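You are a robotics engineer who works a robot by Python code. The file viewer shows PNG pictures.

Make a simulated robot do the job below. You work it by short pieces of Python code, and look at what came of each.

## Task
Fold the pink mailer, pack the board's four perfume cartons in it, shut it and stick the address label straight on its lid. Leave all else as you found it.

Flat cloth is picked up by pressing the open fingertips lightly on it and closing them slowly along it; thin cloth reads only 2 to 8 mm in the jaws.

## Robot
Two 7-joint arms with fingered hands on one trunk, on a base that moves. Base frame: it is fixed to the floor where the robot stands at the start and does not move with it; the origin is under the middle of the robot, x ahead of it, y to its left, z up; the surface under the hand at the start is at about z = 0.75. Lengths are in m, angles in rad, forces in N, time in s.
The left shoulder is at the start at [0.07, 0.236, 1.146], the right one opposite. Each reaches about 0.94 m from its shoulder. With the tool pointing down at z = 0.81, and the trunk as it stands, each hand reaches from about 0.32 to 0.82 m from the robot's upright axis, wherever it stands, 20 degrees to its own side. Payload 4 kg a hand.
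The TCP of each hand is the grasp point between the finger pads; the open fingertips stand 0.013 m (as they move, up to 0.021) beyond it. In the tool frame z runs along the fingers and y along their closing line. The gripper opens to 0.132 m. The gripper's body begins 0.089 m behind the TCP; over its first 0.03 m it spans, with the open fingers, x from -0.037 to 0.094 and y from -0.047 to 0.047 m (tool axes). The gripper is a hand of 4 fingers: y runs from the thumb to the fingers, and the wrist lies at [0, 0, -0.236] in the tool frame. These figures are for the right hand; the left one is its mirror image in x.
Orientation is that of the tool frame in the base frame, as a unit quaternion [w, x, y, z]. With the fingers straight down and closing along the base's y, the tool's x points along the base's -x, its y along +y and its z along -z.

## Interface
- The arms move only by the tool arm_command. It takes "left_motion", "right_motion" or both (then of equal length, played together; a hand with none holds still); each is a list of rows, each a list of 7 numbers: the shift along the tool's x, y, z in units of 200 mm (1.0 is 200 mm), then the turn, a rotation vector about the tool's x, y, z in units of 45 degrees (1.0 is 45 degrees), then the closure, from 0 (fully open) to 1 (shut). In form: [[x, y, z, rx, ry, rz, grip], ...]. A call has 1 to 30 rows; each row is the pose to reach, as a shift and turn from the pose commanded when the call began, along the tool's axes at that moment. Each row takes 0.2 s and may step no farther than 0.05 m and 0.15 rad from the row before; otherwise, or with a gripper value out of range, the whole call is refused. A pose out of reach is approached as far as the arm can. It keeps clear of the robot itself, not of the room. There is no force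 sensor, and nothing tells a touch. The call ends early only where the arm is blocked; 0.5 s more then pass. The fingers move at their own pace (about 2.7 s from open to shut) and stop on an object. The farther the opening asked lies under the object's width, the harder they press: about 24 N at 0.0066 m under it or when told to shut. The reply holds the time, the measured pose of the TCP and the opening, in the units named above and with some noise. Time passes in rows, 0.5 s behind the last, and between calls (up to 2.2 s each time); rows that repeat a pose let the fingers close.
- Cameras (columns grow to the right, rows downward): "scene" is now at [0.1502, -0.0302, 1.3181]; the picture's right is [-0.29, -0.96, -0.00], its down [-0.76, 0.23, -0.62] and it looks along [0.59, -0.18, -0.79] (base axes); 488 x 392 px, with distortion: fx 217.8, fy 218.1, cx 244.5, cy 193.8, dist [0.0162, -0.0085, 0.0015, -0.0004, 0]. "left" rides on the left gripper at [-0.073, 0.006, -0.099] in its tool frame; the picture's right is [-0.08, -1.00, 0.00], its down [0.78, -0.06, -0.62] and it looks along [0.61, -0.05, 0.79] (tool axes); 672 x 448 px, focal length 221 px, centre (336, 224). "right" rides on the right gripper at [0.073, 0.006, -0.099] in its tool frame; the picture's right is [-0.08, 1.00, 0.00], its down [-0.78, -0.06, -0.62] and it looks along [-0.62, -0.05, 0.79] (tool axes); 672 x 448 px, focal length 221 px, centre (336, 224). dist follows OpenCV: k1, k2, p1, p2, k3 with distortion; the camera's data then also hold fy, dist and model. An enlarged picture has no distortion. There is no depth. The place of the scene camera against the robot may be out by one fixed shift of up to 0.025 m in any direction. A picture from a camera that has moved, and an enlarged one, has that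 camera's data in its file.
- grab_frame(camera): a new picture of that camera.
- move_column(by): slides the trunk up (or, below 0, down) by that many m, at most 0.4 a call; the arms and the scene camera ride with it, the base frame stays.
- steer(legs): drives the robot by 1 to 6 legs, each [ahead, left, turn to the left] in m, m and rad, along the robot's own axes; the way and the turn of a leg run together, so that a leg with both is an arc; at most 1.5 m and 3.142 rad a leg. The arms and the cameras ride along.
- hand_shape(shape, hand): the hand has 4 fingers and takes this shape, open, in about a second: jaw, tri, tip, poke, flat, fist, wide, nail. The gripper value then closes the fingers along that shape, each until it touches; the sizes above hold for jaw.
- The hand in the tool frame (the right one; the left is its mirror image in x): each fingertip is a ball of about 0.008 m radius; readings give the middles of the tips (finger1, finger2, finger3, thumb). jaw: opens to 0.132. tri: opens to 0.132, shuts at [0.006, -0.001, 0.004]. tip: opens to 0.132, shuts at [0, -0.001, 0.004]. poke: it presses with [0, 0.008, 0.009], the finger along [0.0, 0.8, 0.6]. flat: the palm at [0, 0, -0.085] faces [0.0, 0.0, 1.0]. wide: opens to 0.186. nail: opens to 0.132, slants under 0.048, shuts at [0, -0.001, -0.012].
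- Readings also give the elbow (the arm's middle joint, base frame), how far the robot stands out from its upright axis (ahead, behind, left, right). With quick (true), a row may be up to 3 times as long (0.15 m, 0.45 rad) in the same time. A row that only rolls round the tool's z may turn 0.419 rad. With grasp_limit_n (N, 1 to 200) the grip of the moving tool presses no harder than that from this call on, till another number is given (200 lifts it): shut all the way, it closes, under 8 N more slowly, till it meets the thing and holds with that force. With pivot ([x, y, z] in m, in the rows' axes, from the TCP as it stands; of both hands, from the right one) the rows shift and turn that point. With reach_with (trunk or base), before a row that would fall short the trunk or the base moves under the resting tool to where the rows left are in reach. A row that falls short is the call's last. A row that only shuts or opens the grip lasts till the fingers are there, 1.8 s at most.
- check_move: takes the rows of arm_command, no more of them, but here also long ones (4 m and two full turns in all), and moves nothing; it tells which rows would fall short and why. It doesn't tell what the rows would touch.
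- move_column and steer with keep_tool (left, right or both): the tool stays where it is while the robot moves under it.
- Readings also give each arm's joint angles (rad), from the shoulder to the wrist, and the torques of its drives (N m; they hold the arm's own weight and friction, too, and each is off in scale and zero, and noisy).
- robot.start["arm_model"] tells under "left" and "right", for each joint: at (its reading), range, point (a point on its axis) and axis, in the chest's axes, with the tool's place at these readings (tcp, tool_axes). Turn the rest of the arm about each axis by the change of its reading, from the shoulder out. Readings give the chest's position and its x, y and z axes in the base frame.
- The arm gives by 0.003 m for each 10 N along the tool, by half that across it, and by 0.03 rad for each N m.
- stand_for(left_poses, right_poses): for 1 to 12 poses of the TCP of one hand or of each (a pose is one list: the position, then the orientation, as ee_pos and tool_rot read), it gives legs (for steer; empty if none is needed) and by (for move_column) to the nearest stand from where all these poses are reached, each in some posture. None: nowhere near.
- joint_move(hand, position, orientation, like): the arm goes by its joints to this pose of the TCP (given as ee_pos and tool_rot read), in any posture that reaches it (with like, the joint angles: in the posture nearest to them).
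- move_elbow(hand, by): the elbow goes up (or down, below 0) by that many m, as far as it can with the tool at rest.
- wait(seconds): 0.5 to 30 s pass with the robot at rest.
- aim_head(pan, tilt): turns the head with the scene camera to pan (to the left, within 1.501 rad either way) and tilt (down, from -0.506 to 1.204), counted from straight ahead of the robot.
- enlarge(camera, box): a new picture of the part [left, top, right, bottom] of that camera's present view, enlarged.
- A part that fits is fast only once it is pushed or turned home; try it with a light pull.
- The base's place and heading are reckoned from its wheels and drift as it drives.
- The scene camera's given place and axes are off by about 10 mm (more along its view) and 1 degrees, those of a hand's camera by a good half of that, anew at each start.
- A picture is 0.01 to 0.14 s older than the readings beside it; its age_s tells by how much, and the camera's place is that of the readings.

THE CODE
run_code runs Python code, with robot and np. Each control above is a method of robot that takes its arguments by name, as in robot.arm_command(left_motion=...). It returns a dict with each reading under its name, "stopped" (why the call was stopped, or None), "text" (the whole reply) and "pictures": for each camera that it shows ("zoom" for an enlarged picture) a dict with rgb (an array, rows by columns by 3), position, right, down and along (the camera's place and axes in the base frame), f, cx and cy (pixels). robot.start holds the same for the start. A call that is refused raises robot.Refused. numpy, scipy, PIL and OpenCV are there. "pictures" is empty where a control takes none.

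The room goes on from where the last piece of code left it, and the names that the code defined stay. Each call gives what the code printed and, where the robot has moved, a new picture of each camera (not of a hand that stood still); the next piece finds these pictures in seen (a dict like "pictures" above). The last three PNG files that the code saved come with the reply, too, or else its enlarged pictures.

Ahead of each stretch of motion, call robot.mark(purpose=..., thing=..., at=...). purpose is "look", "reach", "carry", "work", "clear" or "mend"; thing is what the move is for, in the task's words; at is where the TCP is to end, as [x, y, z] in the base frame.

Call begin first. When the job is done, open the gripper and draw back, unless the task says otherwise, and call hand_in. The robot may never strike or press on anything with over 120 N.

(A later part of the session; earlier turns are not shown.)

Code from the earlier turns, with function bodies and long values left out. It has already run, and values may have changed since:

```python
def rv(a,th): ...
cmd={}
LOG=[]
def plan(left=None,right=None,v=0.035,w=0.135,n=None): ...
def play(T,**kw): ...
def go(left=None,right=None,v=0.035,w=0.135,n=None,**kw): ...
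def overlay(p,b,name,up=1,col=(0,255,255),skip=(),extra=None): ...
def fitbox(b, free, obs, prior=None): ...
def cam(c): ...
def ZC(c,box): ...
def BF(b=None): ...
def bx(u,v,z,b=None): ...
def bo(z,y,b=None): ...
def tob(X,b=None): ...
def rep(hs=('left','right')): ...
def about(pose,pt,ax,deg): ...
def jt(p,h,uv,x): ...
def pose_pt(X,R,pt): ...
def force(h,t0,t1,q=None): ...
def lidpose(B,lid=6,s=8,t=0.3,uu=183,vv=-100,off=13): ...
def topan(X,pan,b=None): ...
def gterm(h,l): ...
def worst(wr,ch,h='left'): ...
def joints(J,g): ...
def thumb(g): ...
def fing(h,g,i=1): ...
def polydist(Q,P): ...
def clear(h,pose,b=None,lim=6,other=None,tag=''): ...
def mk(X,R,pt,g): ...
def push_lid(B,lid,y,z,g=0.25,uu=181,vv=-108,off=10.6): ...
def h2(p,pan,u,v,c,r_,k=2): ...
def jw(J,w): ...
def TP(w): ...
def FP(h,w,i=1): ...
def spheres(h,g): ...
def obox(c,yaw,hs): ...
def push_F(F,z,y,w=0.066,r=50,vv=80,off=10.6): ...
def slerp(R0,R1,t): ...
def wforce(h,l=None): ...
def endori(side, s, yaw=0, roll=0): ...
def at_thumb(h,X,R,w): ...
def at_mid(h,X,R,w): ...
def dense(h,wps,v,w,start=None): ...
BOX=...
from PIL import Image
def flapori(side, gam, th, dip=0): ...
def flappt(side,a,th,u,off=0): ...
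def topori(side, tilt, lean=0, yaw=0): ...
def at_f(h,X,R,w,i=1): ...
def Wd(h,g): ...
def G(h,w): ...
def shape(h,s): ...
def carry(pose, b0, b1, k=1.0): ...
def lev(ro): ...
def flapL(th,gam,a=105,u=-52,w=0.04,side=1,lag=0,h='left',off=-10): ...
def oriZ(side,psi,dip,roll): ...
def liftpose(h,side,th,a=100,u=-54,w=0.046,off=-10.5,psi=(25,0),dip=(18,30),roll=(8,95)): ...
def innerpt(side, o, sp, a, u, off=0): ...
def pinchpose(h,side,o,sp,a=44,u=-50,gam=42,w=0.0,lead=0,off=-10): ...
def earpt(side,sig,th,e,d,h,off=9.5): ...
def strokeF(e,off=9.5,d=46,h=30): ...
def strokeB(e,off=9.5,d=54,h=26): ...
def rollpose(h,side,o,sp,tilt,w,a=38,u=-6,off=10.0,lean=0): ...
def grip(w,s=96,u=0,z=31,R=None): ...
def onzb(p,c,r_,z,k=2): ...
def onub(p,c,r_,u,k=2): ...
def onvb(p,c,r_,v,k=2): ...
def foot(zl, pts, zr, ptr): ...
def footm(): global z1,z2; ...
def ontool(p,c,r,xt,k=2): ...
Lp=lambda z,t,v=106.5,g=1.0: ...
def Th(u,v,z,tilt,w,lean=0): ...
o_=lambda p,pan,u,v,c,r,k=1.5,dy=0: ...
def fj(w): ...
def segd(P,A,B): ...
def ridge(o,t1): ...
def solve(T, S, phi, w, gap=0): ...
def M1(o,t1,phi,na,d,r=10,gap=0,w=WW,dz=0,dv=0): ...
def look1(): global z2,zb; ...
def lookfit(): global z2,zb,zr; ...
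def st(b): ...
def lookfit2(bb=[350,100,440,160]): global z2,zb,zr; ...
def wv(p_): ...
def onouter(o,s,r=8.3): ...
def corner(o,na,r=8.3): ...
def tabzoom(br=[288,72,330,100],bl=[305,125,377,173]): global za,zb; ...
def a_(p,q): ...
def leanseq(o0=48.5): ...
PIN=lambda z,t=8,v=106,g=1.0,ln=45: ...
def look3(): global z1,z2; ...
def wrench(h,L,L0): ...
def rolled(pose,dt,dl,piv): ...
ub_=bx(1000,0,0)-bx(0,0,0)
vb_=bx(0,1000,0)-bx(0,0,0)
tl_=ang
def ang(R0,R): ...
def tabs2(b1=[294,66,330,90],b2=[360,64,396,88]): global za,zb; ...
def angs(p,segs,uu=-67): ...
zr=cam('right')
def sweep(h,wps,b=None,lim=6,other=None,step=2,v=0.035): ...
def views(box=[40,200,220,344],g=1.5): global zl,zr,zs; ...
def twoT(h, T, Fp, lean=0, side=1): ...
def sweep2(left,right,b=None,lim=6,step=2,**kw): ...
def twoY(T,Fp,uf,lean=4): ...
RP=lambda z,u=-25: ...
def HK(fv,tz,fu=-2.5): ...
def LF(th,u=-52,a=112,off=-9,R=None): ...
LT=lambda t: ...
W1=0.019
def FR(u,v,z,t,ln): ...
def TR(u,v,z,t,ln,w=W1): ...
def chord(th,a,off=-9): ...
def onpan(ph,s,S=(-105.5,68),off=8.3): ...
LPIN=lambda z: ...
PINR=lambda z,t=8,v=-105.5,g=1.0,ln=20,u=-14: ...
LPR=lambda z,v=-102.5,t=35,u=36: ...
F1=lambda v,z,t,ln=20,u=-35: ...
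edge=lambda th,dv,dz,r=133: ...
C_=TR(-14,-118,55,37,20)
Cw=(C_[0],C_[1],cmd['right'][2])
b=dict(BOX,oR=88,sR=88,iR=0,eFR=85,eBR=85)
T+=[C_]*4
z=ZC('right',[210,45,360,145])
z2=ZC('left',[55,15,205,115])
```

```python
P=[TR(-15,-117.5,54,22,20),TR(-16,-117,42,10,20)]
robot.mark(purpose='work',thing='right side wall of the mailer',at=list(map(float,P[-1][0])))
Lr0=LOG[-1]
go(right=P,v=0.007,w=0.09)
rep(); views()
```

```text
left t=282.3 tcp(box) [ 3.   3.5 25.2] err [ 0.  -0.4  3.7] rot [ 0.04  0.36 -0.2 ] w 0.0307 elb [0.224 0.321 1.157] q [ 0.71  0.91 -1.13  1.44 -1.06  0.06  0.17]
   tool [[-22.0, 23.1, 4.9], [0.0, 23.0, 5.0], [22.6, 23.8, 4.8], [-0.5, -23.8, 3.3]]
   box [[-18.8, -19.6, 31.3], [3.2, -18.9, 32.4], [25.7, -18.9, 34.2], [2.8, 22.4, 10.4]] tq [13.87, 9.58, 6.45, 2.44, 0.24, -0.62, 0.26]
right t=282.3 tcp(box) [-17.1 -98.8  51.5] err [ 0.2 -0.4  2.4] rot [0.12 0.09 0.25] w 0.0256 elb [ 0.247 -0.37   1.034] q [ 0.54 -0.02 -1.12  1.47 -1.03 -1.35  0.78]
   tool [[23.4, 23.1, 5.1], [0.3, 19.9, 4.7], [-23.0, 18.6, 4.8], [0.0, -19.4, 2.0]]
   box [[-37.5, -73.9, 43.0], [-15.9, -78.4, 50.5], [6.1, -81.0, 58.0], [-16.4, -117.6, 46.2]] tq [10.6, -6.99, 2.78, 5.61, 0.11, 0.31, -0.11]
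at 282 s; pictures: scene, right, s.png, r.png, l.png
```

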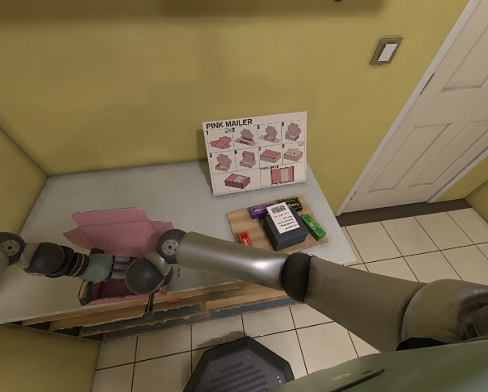

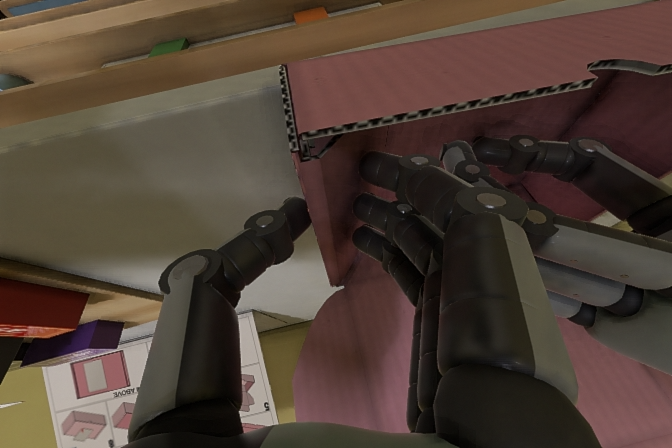

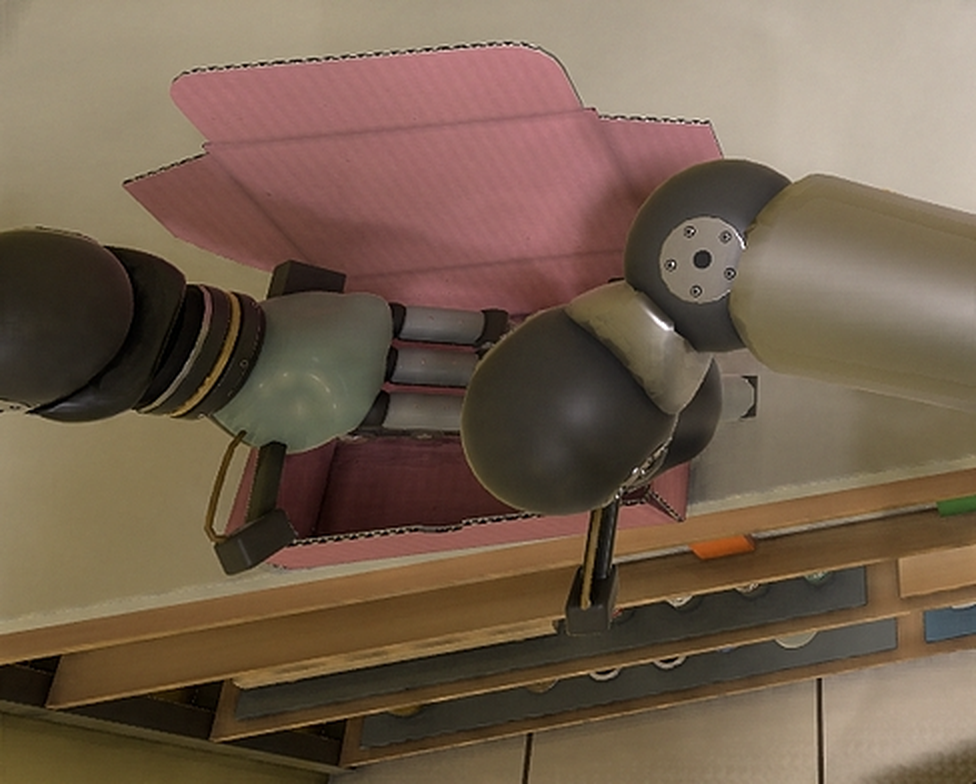

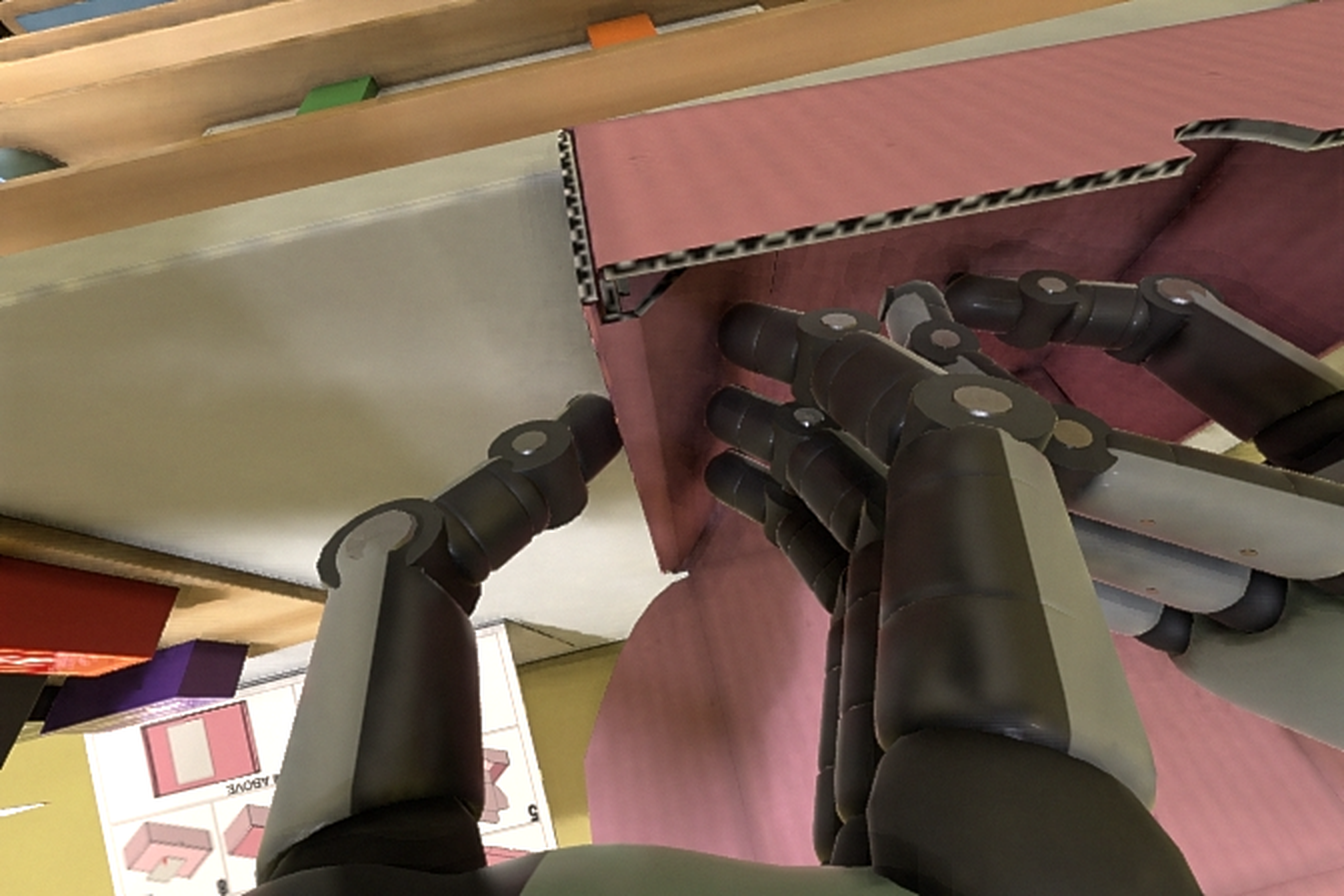

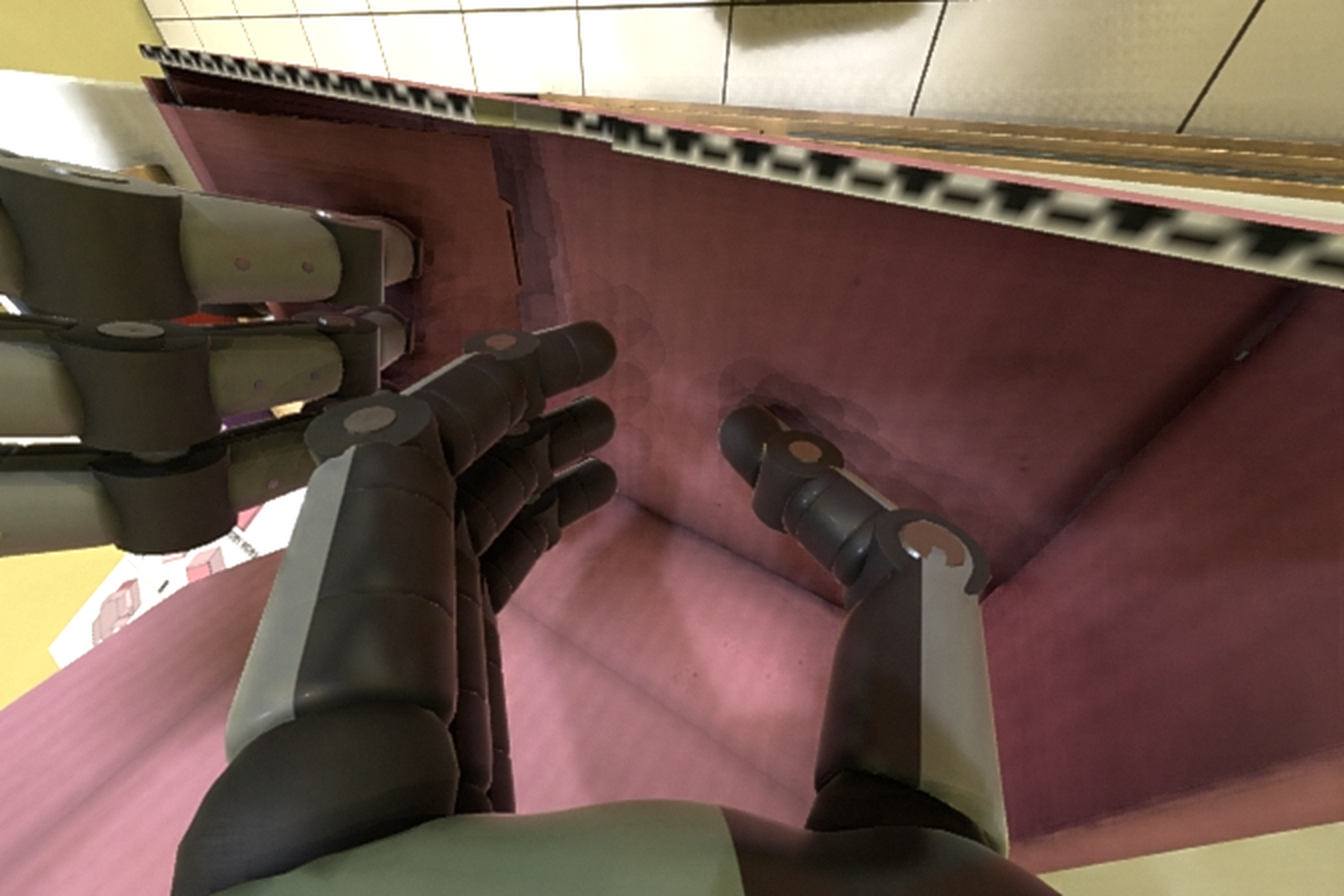

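```python
z=ZC('right',[270,105,375,175]); Image.fromarray(np.clip(z['rgb']*2.0,0,255).astype(np.uint8)).resize((1344,896),Image.LANCZOS).save('z.png')
```

```text
at 282 s; pictures: z.png
```

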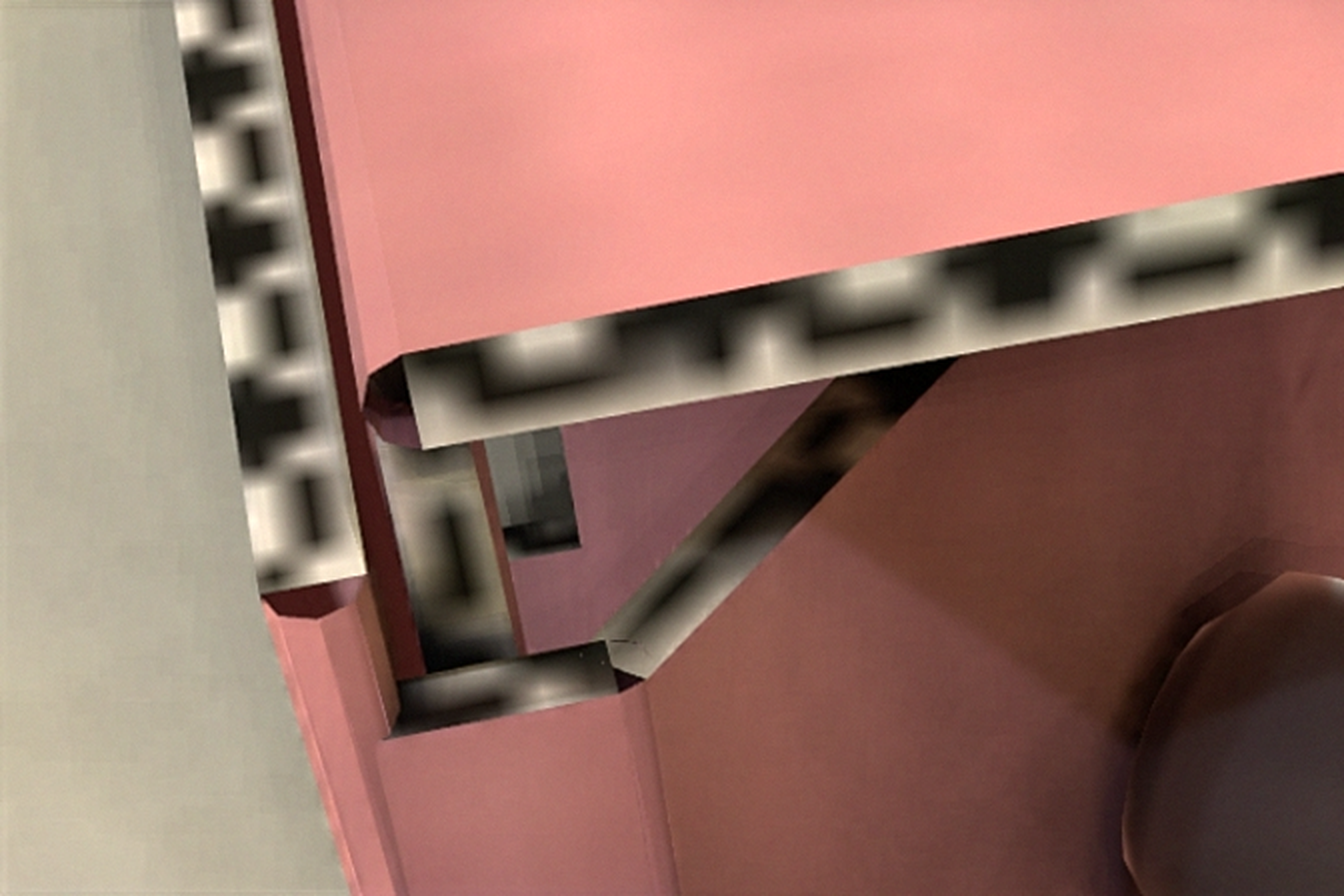

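```python
c_=TR(-17,-117,27,8,20); pin=PINR(26,u=-17,v=-105)
robot.mark(purpose='work',thing='right side wall of the mailer',at=list(map(float,pin[0])))
T=plan(right=[c_],v=0.007,w=0.09)['right']
T+=[(c_[0]+(pin[0]-c_[0])*s,pin[1],1.0) for s in (0.05,0.15,0.35,0.6,0.85,1,1)]
play({'right':T},grasp_limit_n=12)
rep(); views()
```

```text
left t=284.6 tcp(box) [ 3.1  3.9 25. ] err [ 0.2 -0.   3.5] rot [0.04 0.12 0.22] w 0.0301 elb [0.222 0.325 1.156] q [ 0.71  0.91 -1.12  1.44 -1.06  0.06  0.17]
   tool [[-22.0, 23.1, 4.9], [0.0, 23.0, 5.0], [22.6, 23.8, 4.8], [-0.6, -23.5, 2.8]]
   box [[-18.5, -19.3, 31.0], [3.4, -18.5, 32.2], [26.0, -18.4, 34.1], [2.7, 22.8, 10.8]] tq [13.98, 9.66, 5.95, 1.77, 0.15, -0.72, 0.21]
right t=284.6 tcp(box) [ -17.  -102.1   38.3] err [1.1 3.2 9.5] rot [ 0.24 -0.02  0.28] w 0.0215 elb [ 0.252 -0.371  1.036] q [ 0.55 -0.01 -1.16  1.43 -0.99 -1.34  0.76]
   tool [[22.8, 18.4, 4.6], [-0.3, 17.3, 3.5], [-22.7, 16.2, 3.3], [0.3, -14.3, 1.3]]
   box [[-37.0, -82.3, 28.9], [-15.6, -84.5, 37.6], [5.4, -86.7, 45.2], [-16.8, -116.1, 34.9]] tq [5.98, -0.89, -0.19, 0.92, -0.69, 0.44, -0.04]
at 285 s; pictures: scene, right, s.png, r.png, l.png
```

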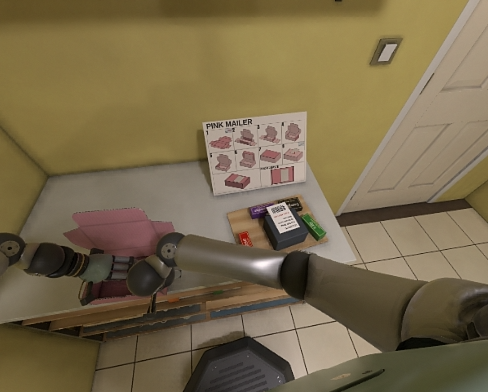

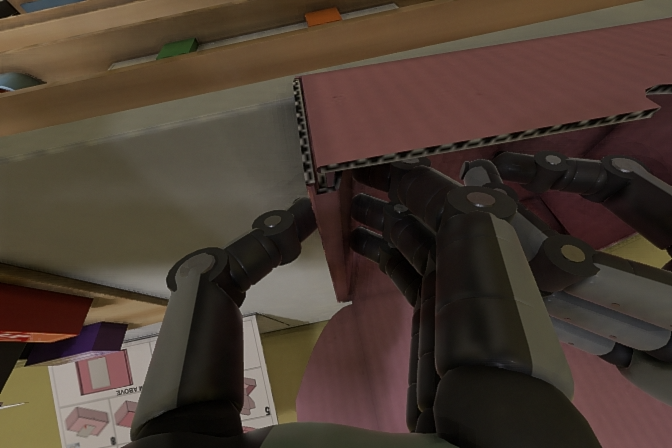

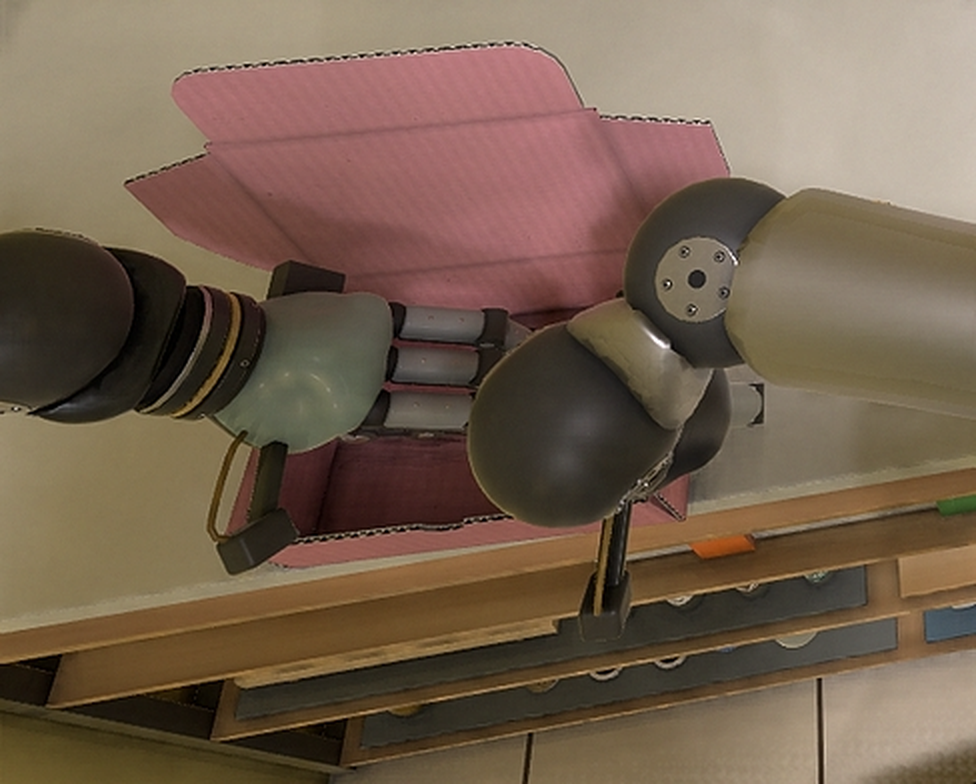

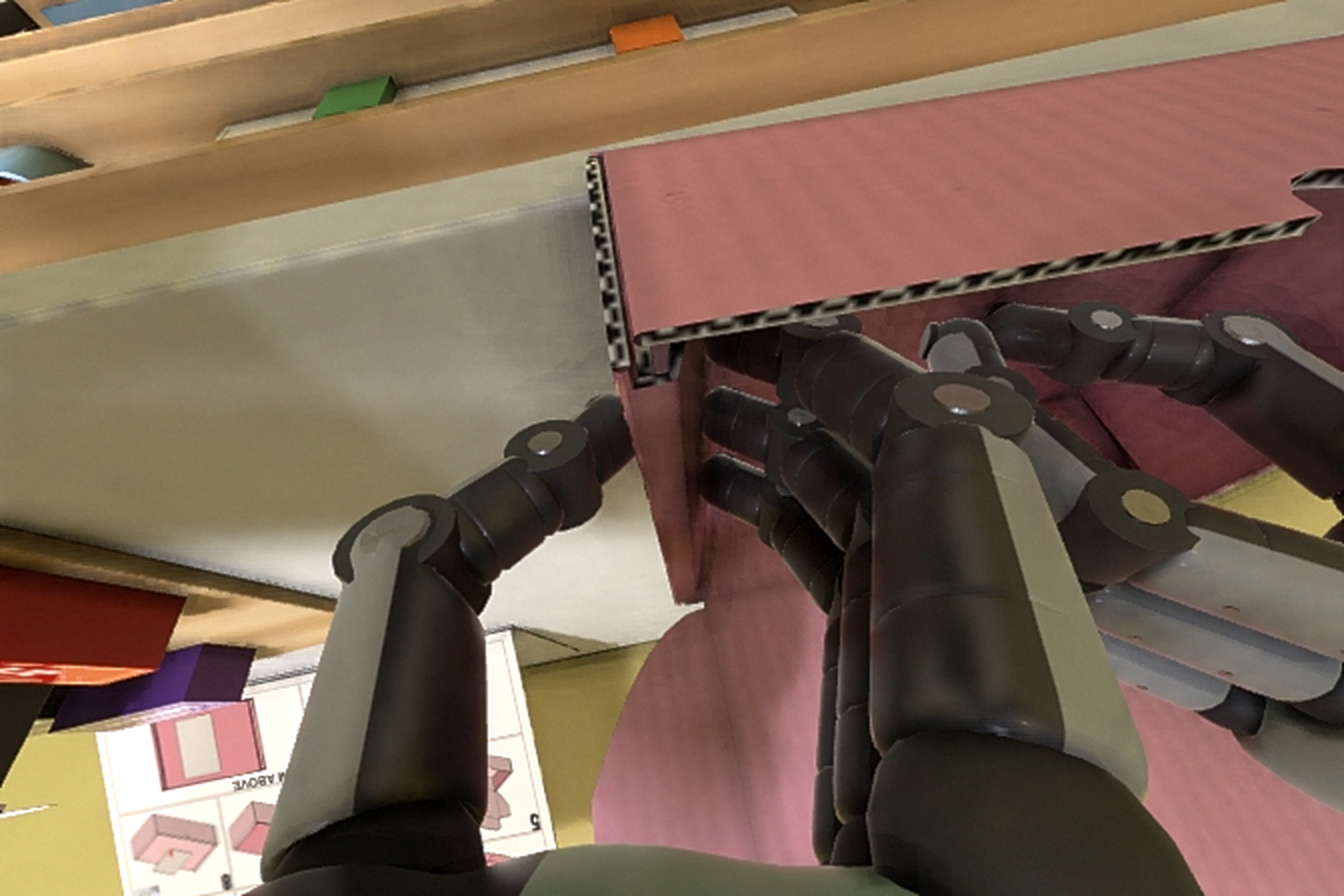

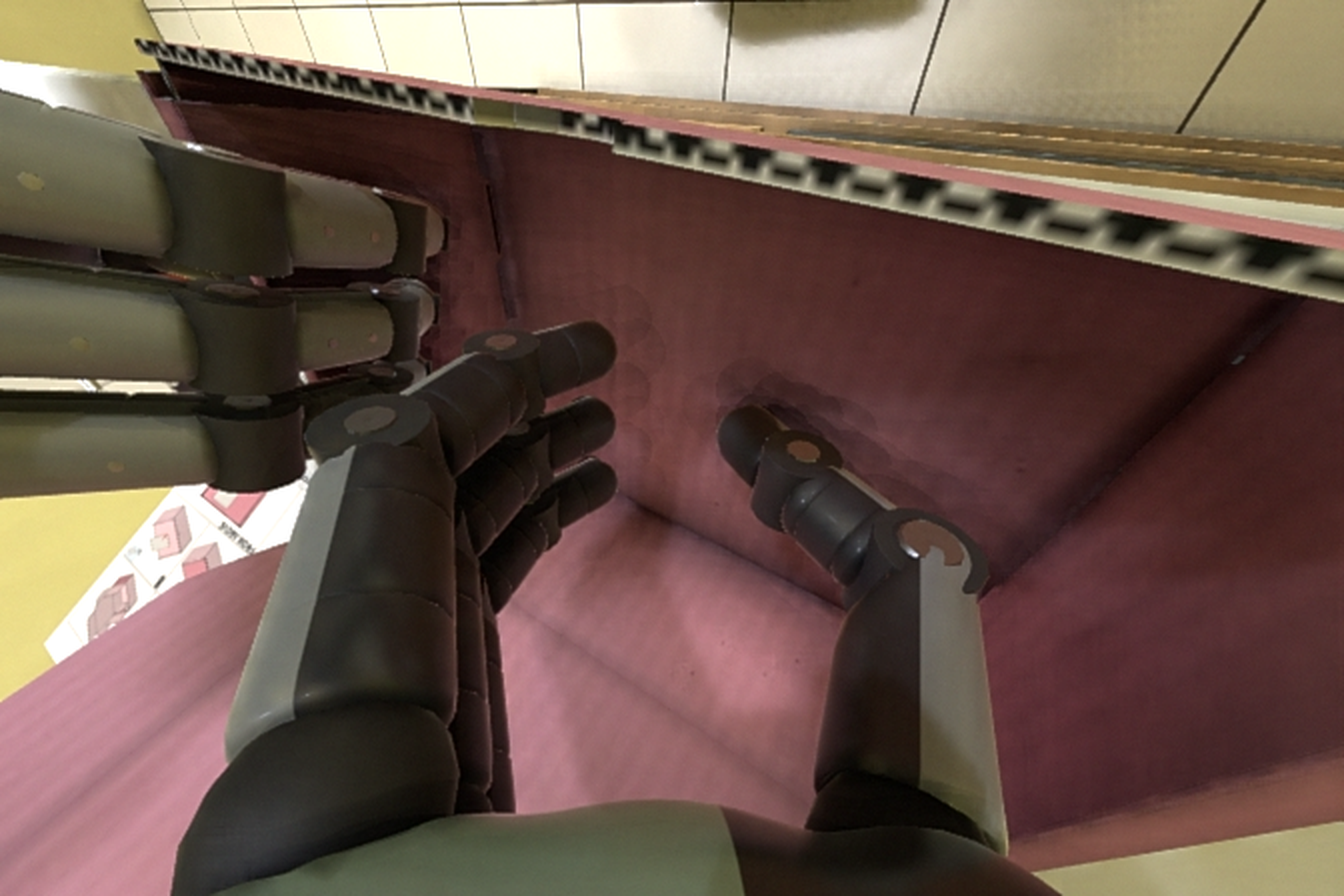

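```python
z=ZC('right',[285,140,390,210]); Image.fromarray(np.clip(z['rgb']*2.0,0,255).astype(np.uint8)).resize((1344,896),Image.LANCZOS).save('z.png')
z2=ZC('left',[170,50,335,160]); Image.fromarray(np.clip(z2['rgb']*3.0,0,255).astype(np.uint8)).resize((1344,896),Image.LANCZOS).save('z2.png')
print(wrench('right',LOG[-1],LOG[-2]))
```

```text
(array([ 0.8,  4.7, 14.9]), array([-1.32,  1.03, -0.28]), array([ 0.2,  2.3, 13.1]), array([ 0.53,  0.63, -0.41,  0.27,  0.02,  0.1 ,  0.07]))
at 285 s; pictures: z.png, z2.png
```

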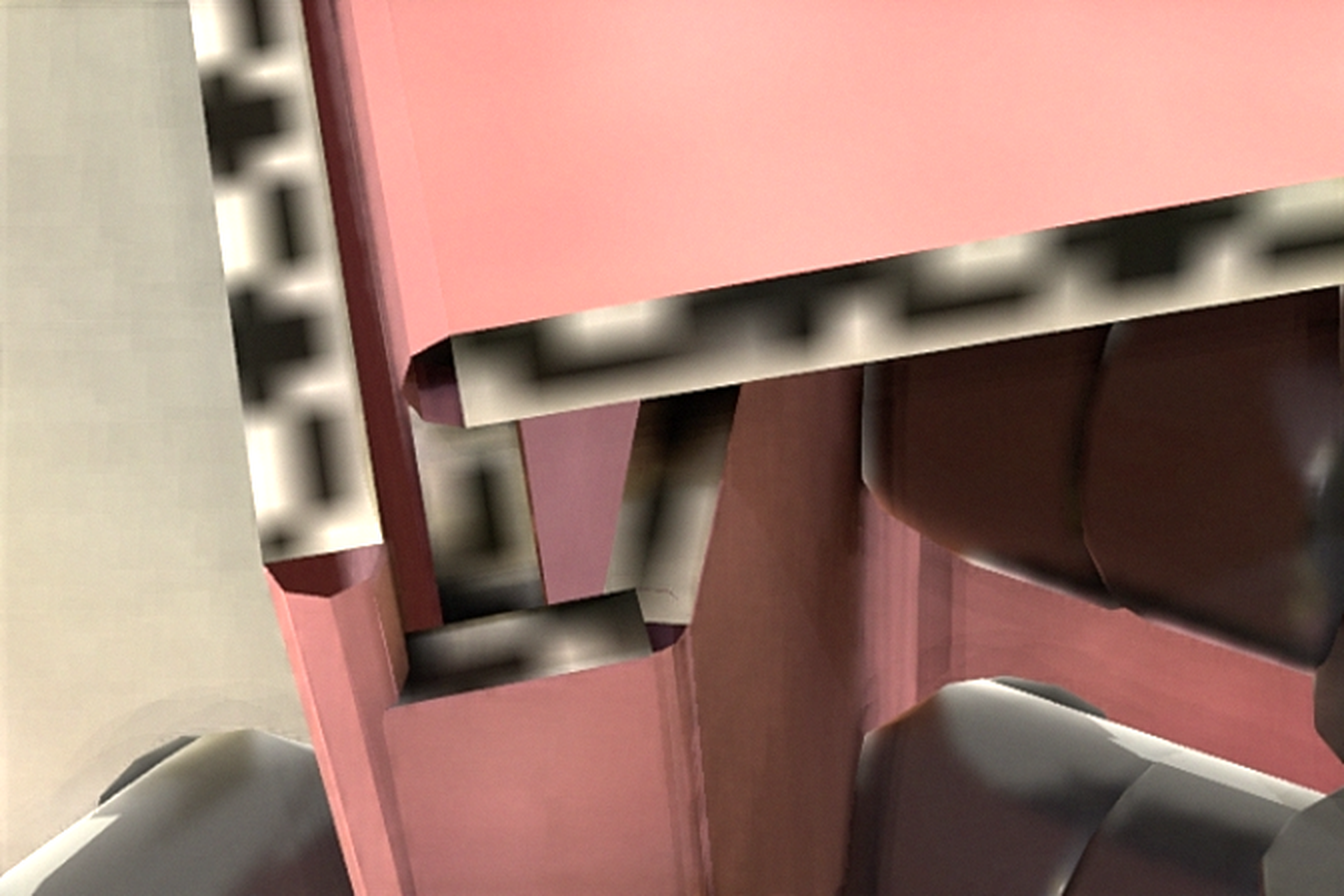

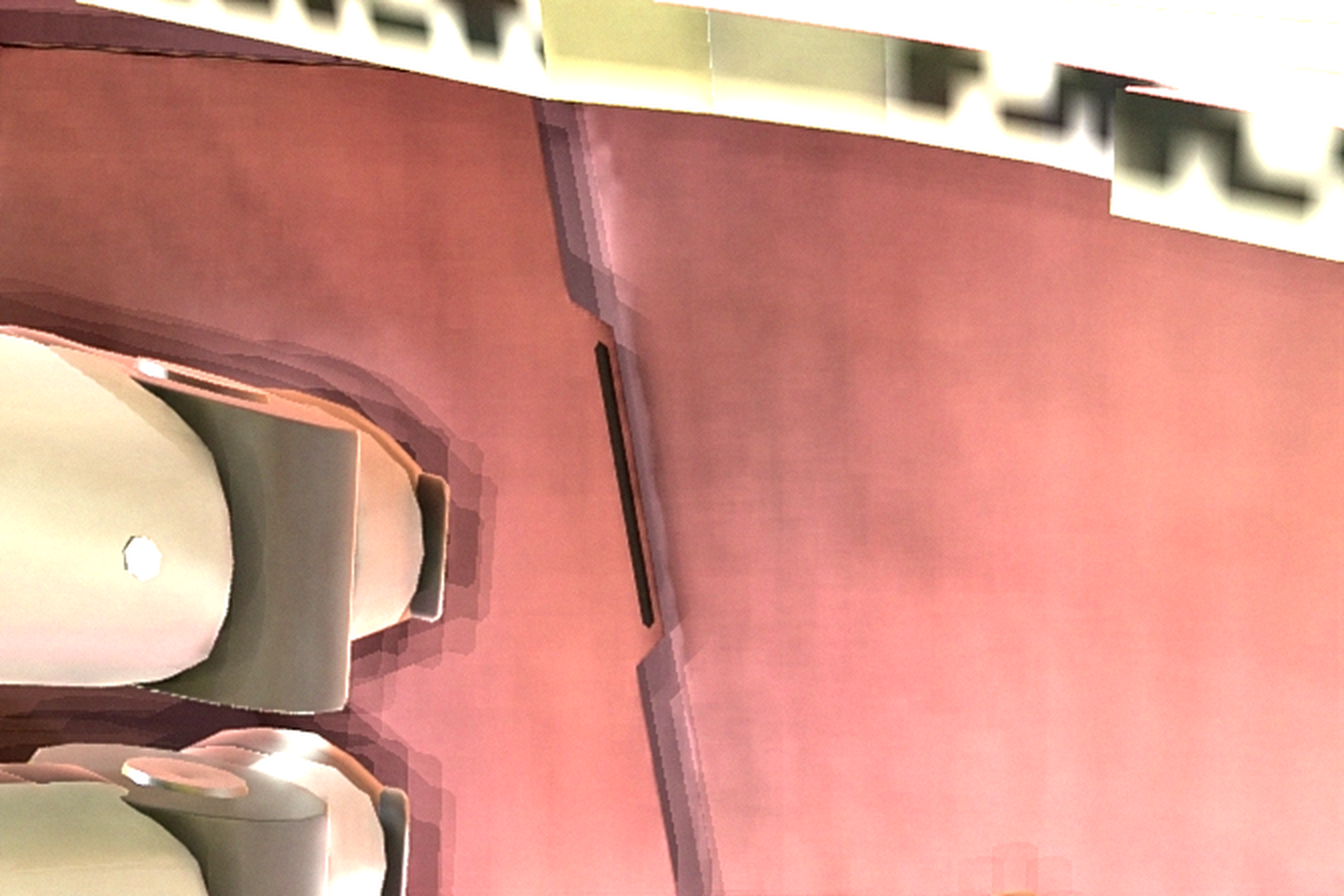

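```python
pin2=PINR(35,u=-16.5,v=-104.5)
robot.mark(purpose='work',thing='right side wall of the mailer',at=list(map(float,pin2[0])))
T=plan(right=[pin2],n=3)['right']+[pin2]*2
play({'right':T},grasp_limit_n=200)
rep(); views()
z=ZC('right',[285,140,390,210]); Image.fromarray(np.clip(z['rgb']*2.0,0,255).astype(np.uint8)).resize((1344,896),Image.LANCZOS).save('z.png')
z2=ZC('left',[170,50,335,160]); Image.fromarray(np.clip(z2['rgb']*3.0,0,255).astype(np.uint8)).resize((1344,896),Image.LANCZOS).save('z2.png')
```

```text
left t=285.9 tcp(box) [ 3.2  3.9 24.6] err [0.3 0.  3.1] rot [0.06 0.26 0.31] w 0.0306 elb [0.224 0.321 1.153] q [ 0.71  0.91 -1.12  1.45 -1.06  0.05  0.18]
   tool [[-22.0, 23.1, 4.9], [0.0, 23.0, 5.0], [22.6, 23.8, 4.8], [-0.6, -23.5, 2.8]]
   box [[-18.4, -19.3, 30.7], [3.6, -18.5, 31.8], [26.1, -18.3, 33.6], [2.7, 22.9, 10.4]] tq [13.58, 10.22, 6.84, 1.98, 0.6, -0.88, 0.17]
right t=285.9 tcp(box) [ -16.5 -104.    38. ] err [1.  0.9 0.2] rot [-0.12  0.19  0.34] w 0.0199 elb [ 0.247 -0.37   1.034] q [ 0.54 -0.02 -1.14  1.44 -1.01 -1.36  0.76]
   tool [[22.8, 18.9, 4.2], [-0.3, 17.3, 3.5], [-23.8, 15.0, 4.2], [0.0, -12.3, 1.1]]
   box [[-36.7, -83.8, 29.0], [-15.2, -86.4, 37.2], [7.2, -89.5, 44.1], [-16.1, -116.0, 35.3]] tq [13.0, -6.18, 3.74, 6.36, 0.08, -0.78, -0.06]
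at 286 s; pictures: scene, l.png, z.png, z2.png
```

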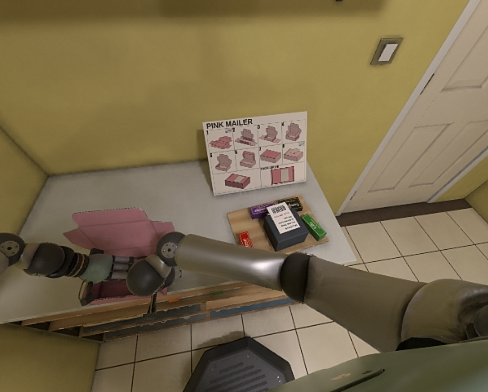

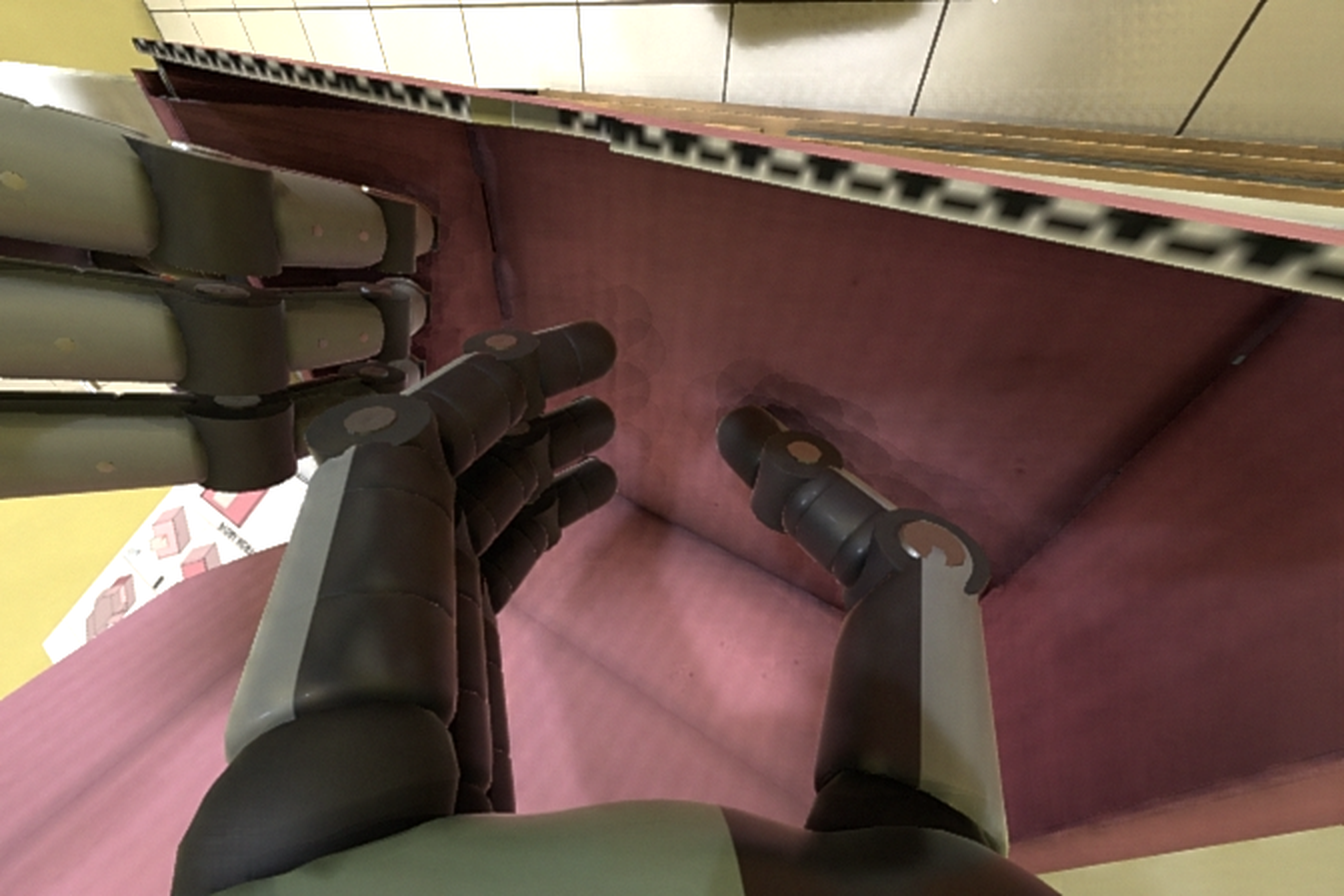

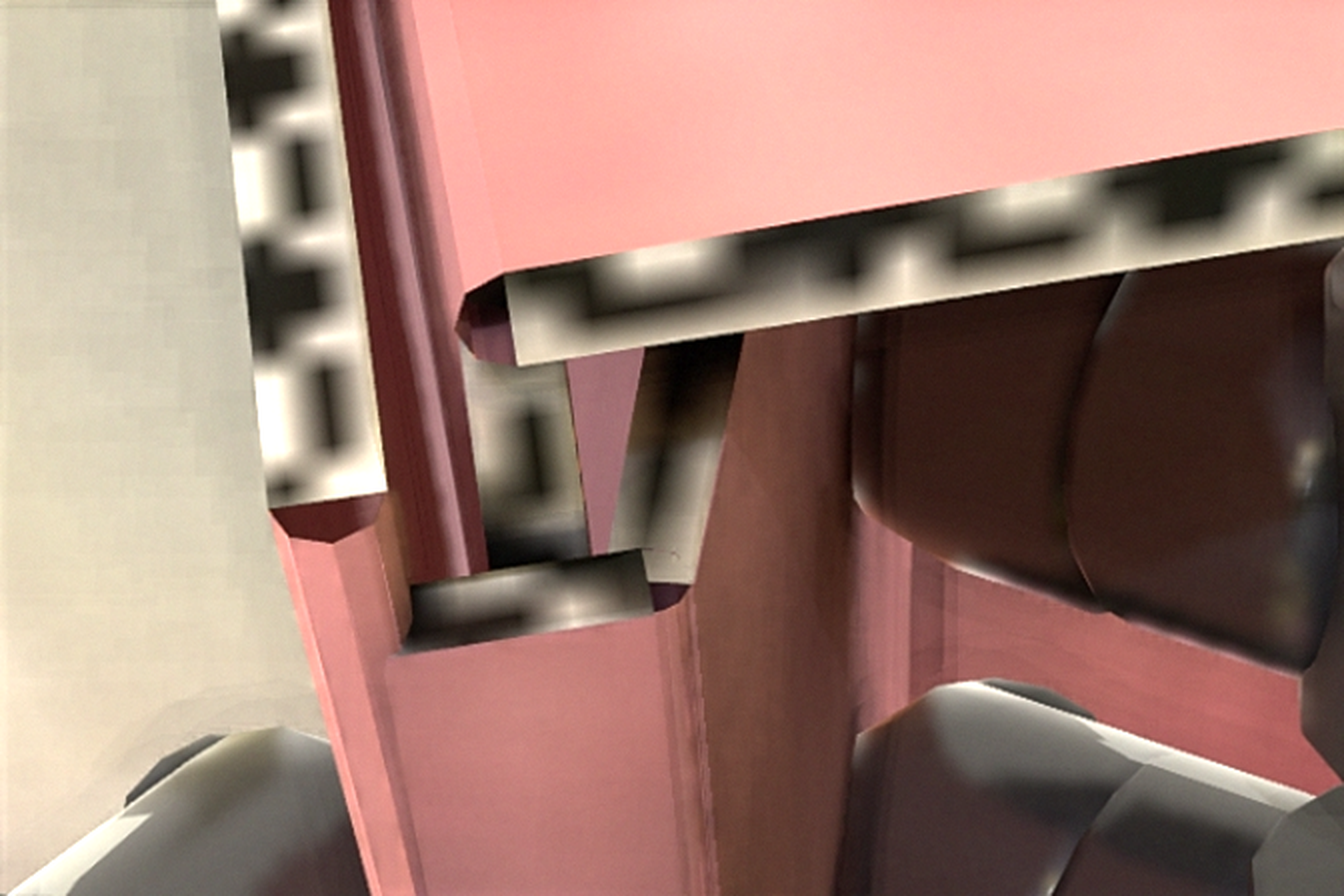

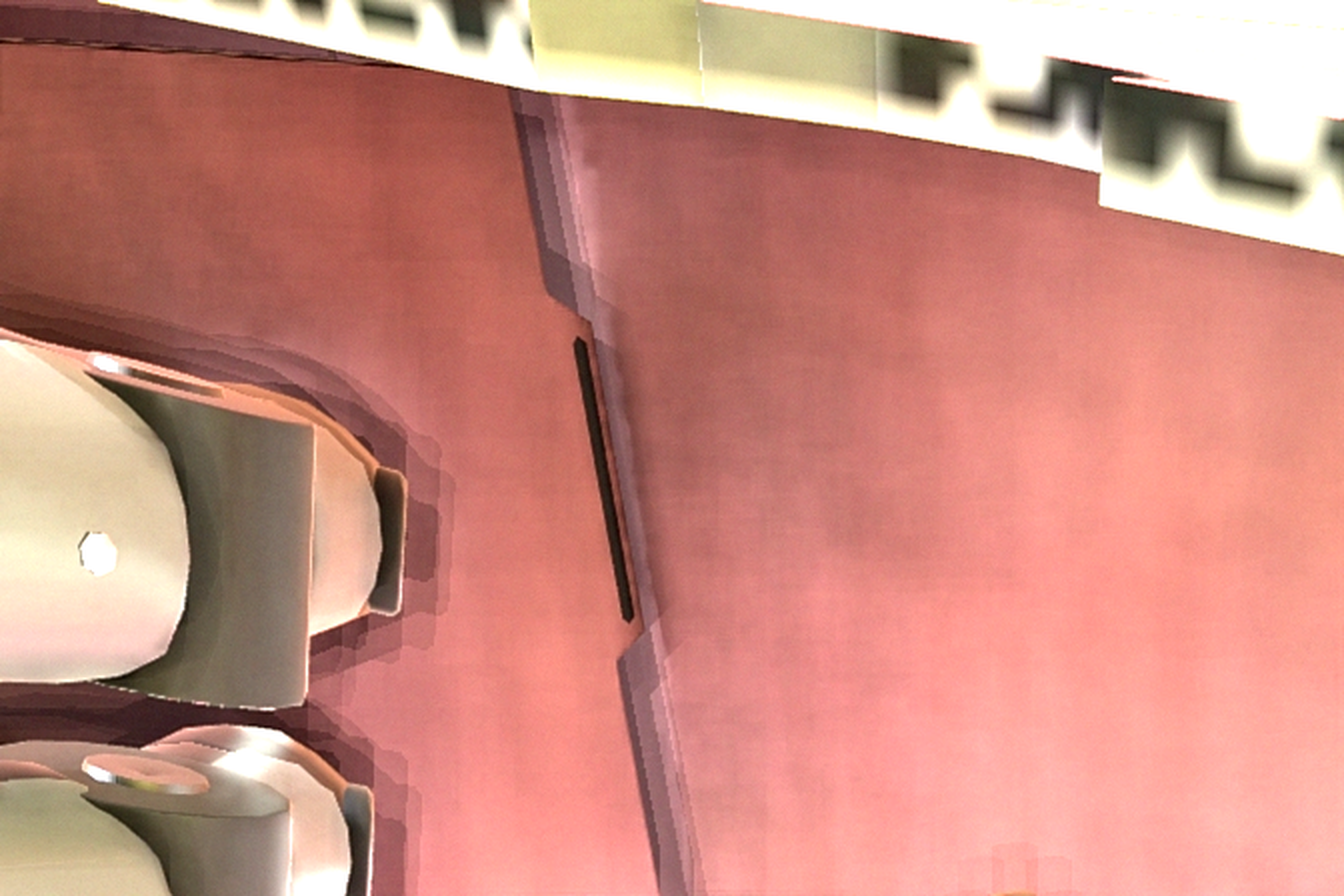

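```python
def rollR(pose,X,deg):
    Rr=rv(ub_,np.radians(deg)); P0=bx(*X)
    return (P0+Rr@(pose[0]-P0),Rr@pose[1],pose[2])
q=rollR(cmd['right'],(-16,-108,35),12); print(tl_(q[1]),tl_(cmd['right'][1]))
q=(q[0]+vb_*0.0007,q[1],1.0)
robot.mark(purpose='work',thing='right side wall of the mailer',at=list(map(float,q[0])))
assert (q[1][:,2]@vb_)>(cmd['right'][1][:,2]@vb_)
T=plan(right=[q],w=0.05)['right']+[q]*2
play({'right':T})
rep(); views()
z=ZC('right',[285,140,390,210]); Image.fromarray(np.clip(z['rgb']*2.0,0,255).astype(np.uint8)).resize((1344,896),Image.LANCZOS).save('z.png')
z2=ZC('left',[170,50,335,160]); Image.fromarray(np.clip(z2['rgb']*3.0,0,255).astype(np.uint8)).resize((1344,896),Image.LANCZOS).save('z2.png')
```

```text
[160.   20.7] [172.  20.]
left t=287.7 tcp(box) [ 3.2  3.6 25.2] err [ 0.3 -0.3  3.7] rot [0.06 0.26 0.31] w 0.0302 elb [0.223 0.326 1.154] q [ 0.71  0.91 -1.12  1.45 -1.06  0.06  0.17]
   tool [[-22.0, 23.1, 4.9], [0.0, 23.0, 5.0], [22.6, 23.8, 4.8], [0.8, -23.6, 3.3]]
   box [[-18.3, -19.6, 31.3], [3.6, -18.8, 32.4], [26.2, -18.6, 34.2], [4.2, 22.4, 10.6]] tq [13.44, 9.36, 6.49, 1.36, 0.39, -0.97, 0.22]
right t=287.7 tcp(box) [ -17.2 -106.1   38.2] err [ 0.2 -1.3 -0.2] rot [-0.43 -0.07  0.33] w 0.0166 elb [ 0.267 -0.435  1.048] q [ 0.62  0.17 -1.34  1.61 -0.7  -1.12  0.75]
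   tool [[23.8, 14.9, 3.9], [0.3, 14.8, 5.6], [-23.1, 16.4, 5.4], [0.1, -10.6, 1.3]]
   box [[-38.2, -88.2, 31.8], [-15.7, -90.3, 38.1], [6.1, -91.5, 46.7], [-16.8, -115.7, 33.5]] tq [14.27, -5.52, 6.11, 7.34, 1.14, 0.36, 0.16]
at 288 s; pictures: scene, right, l.png, z.png, z2.png
```

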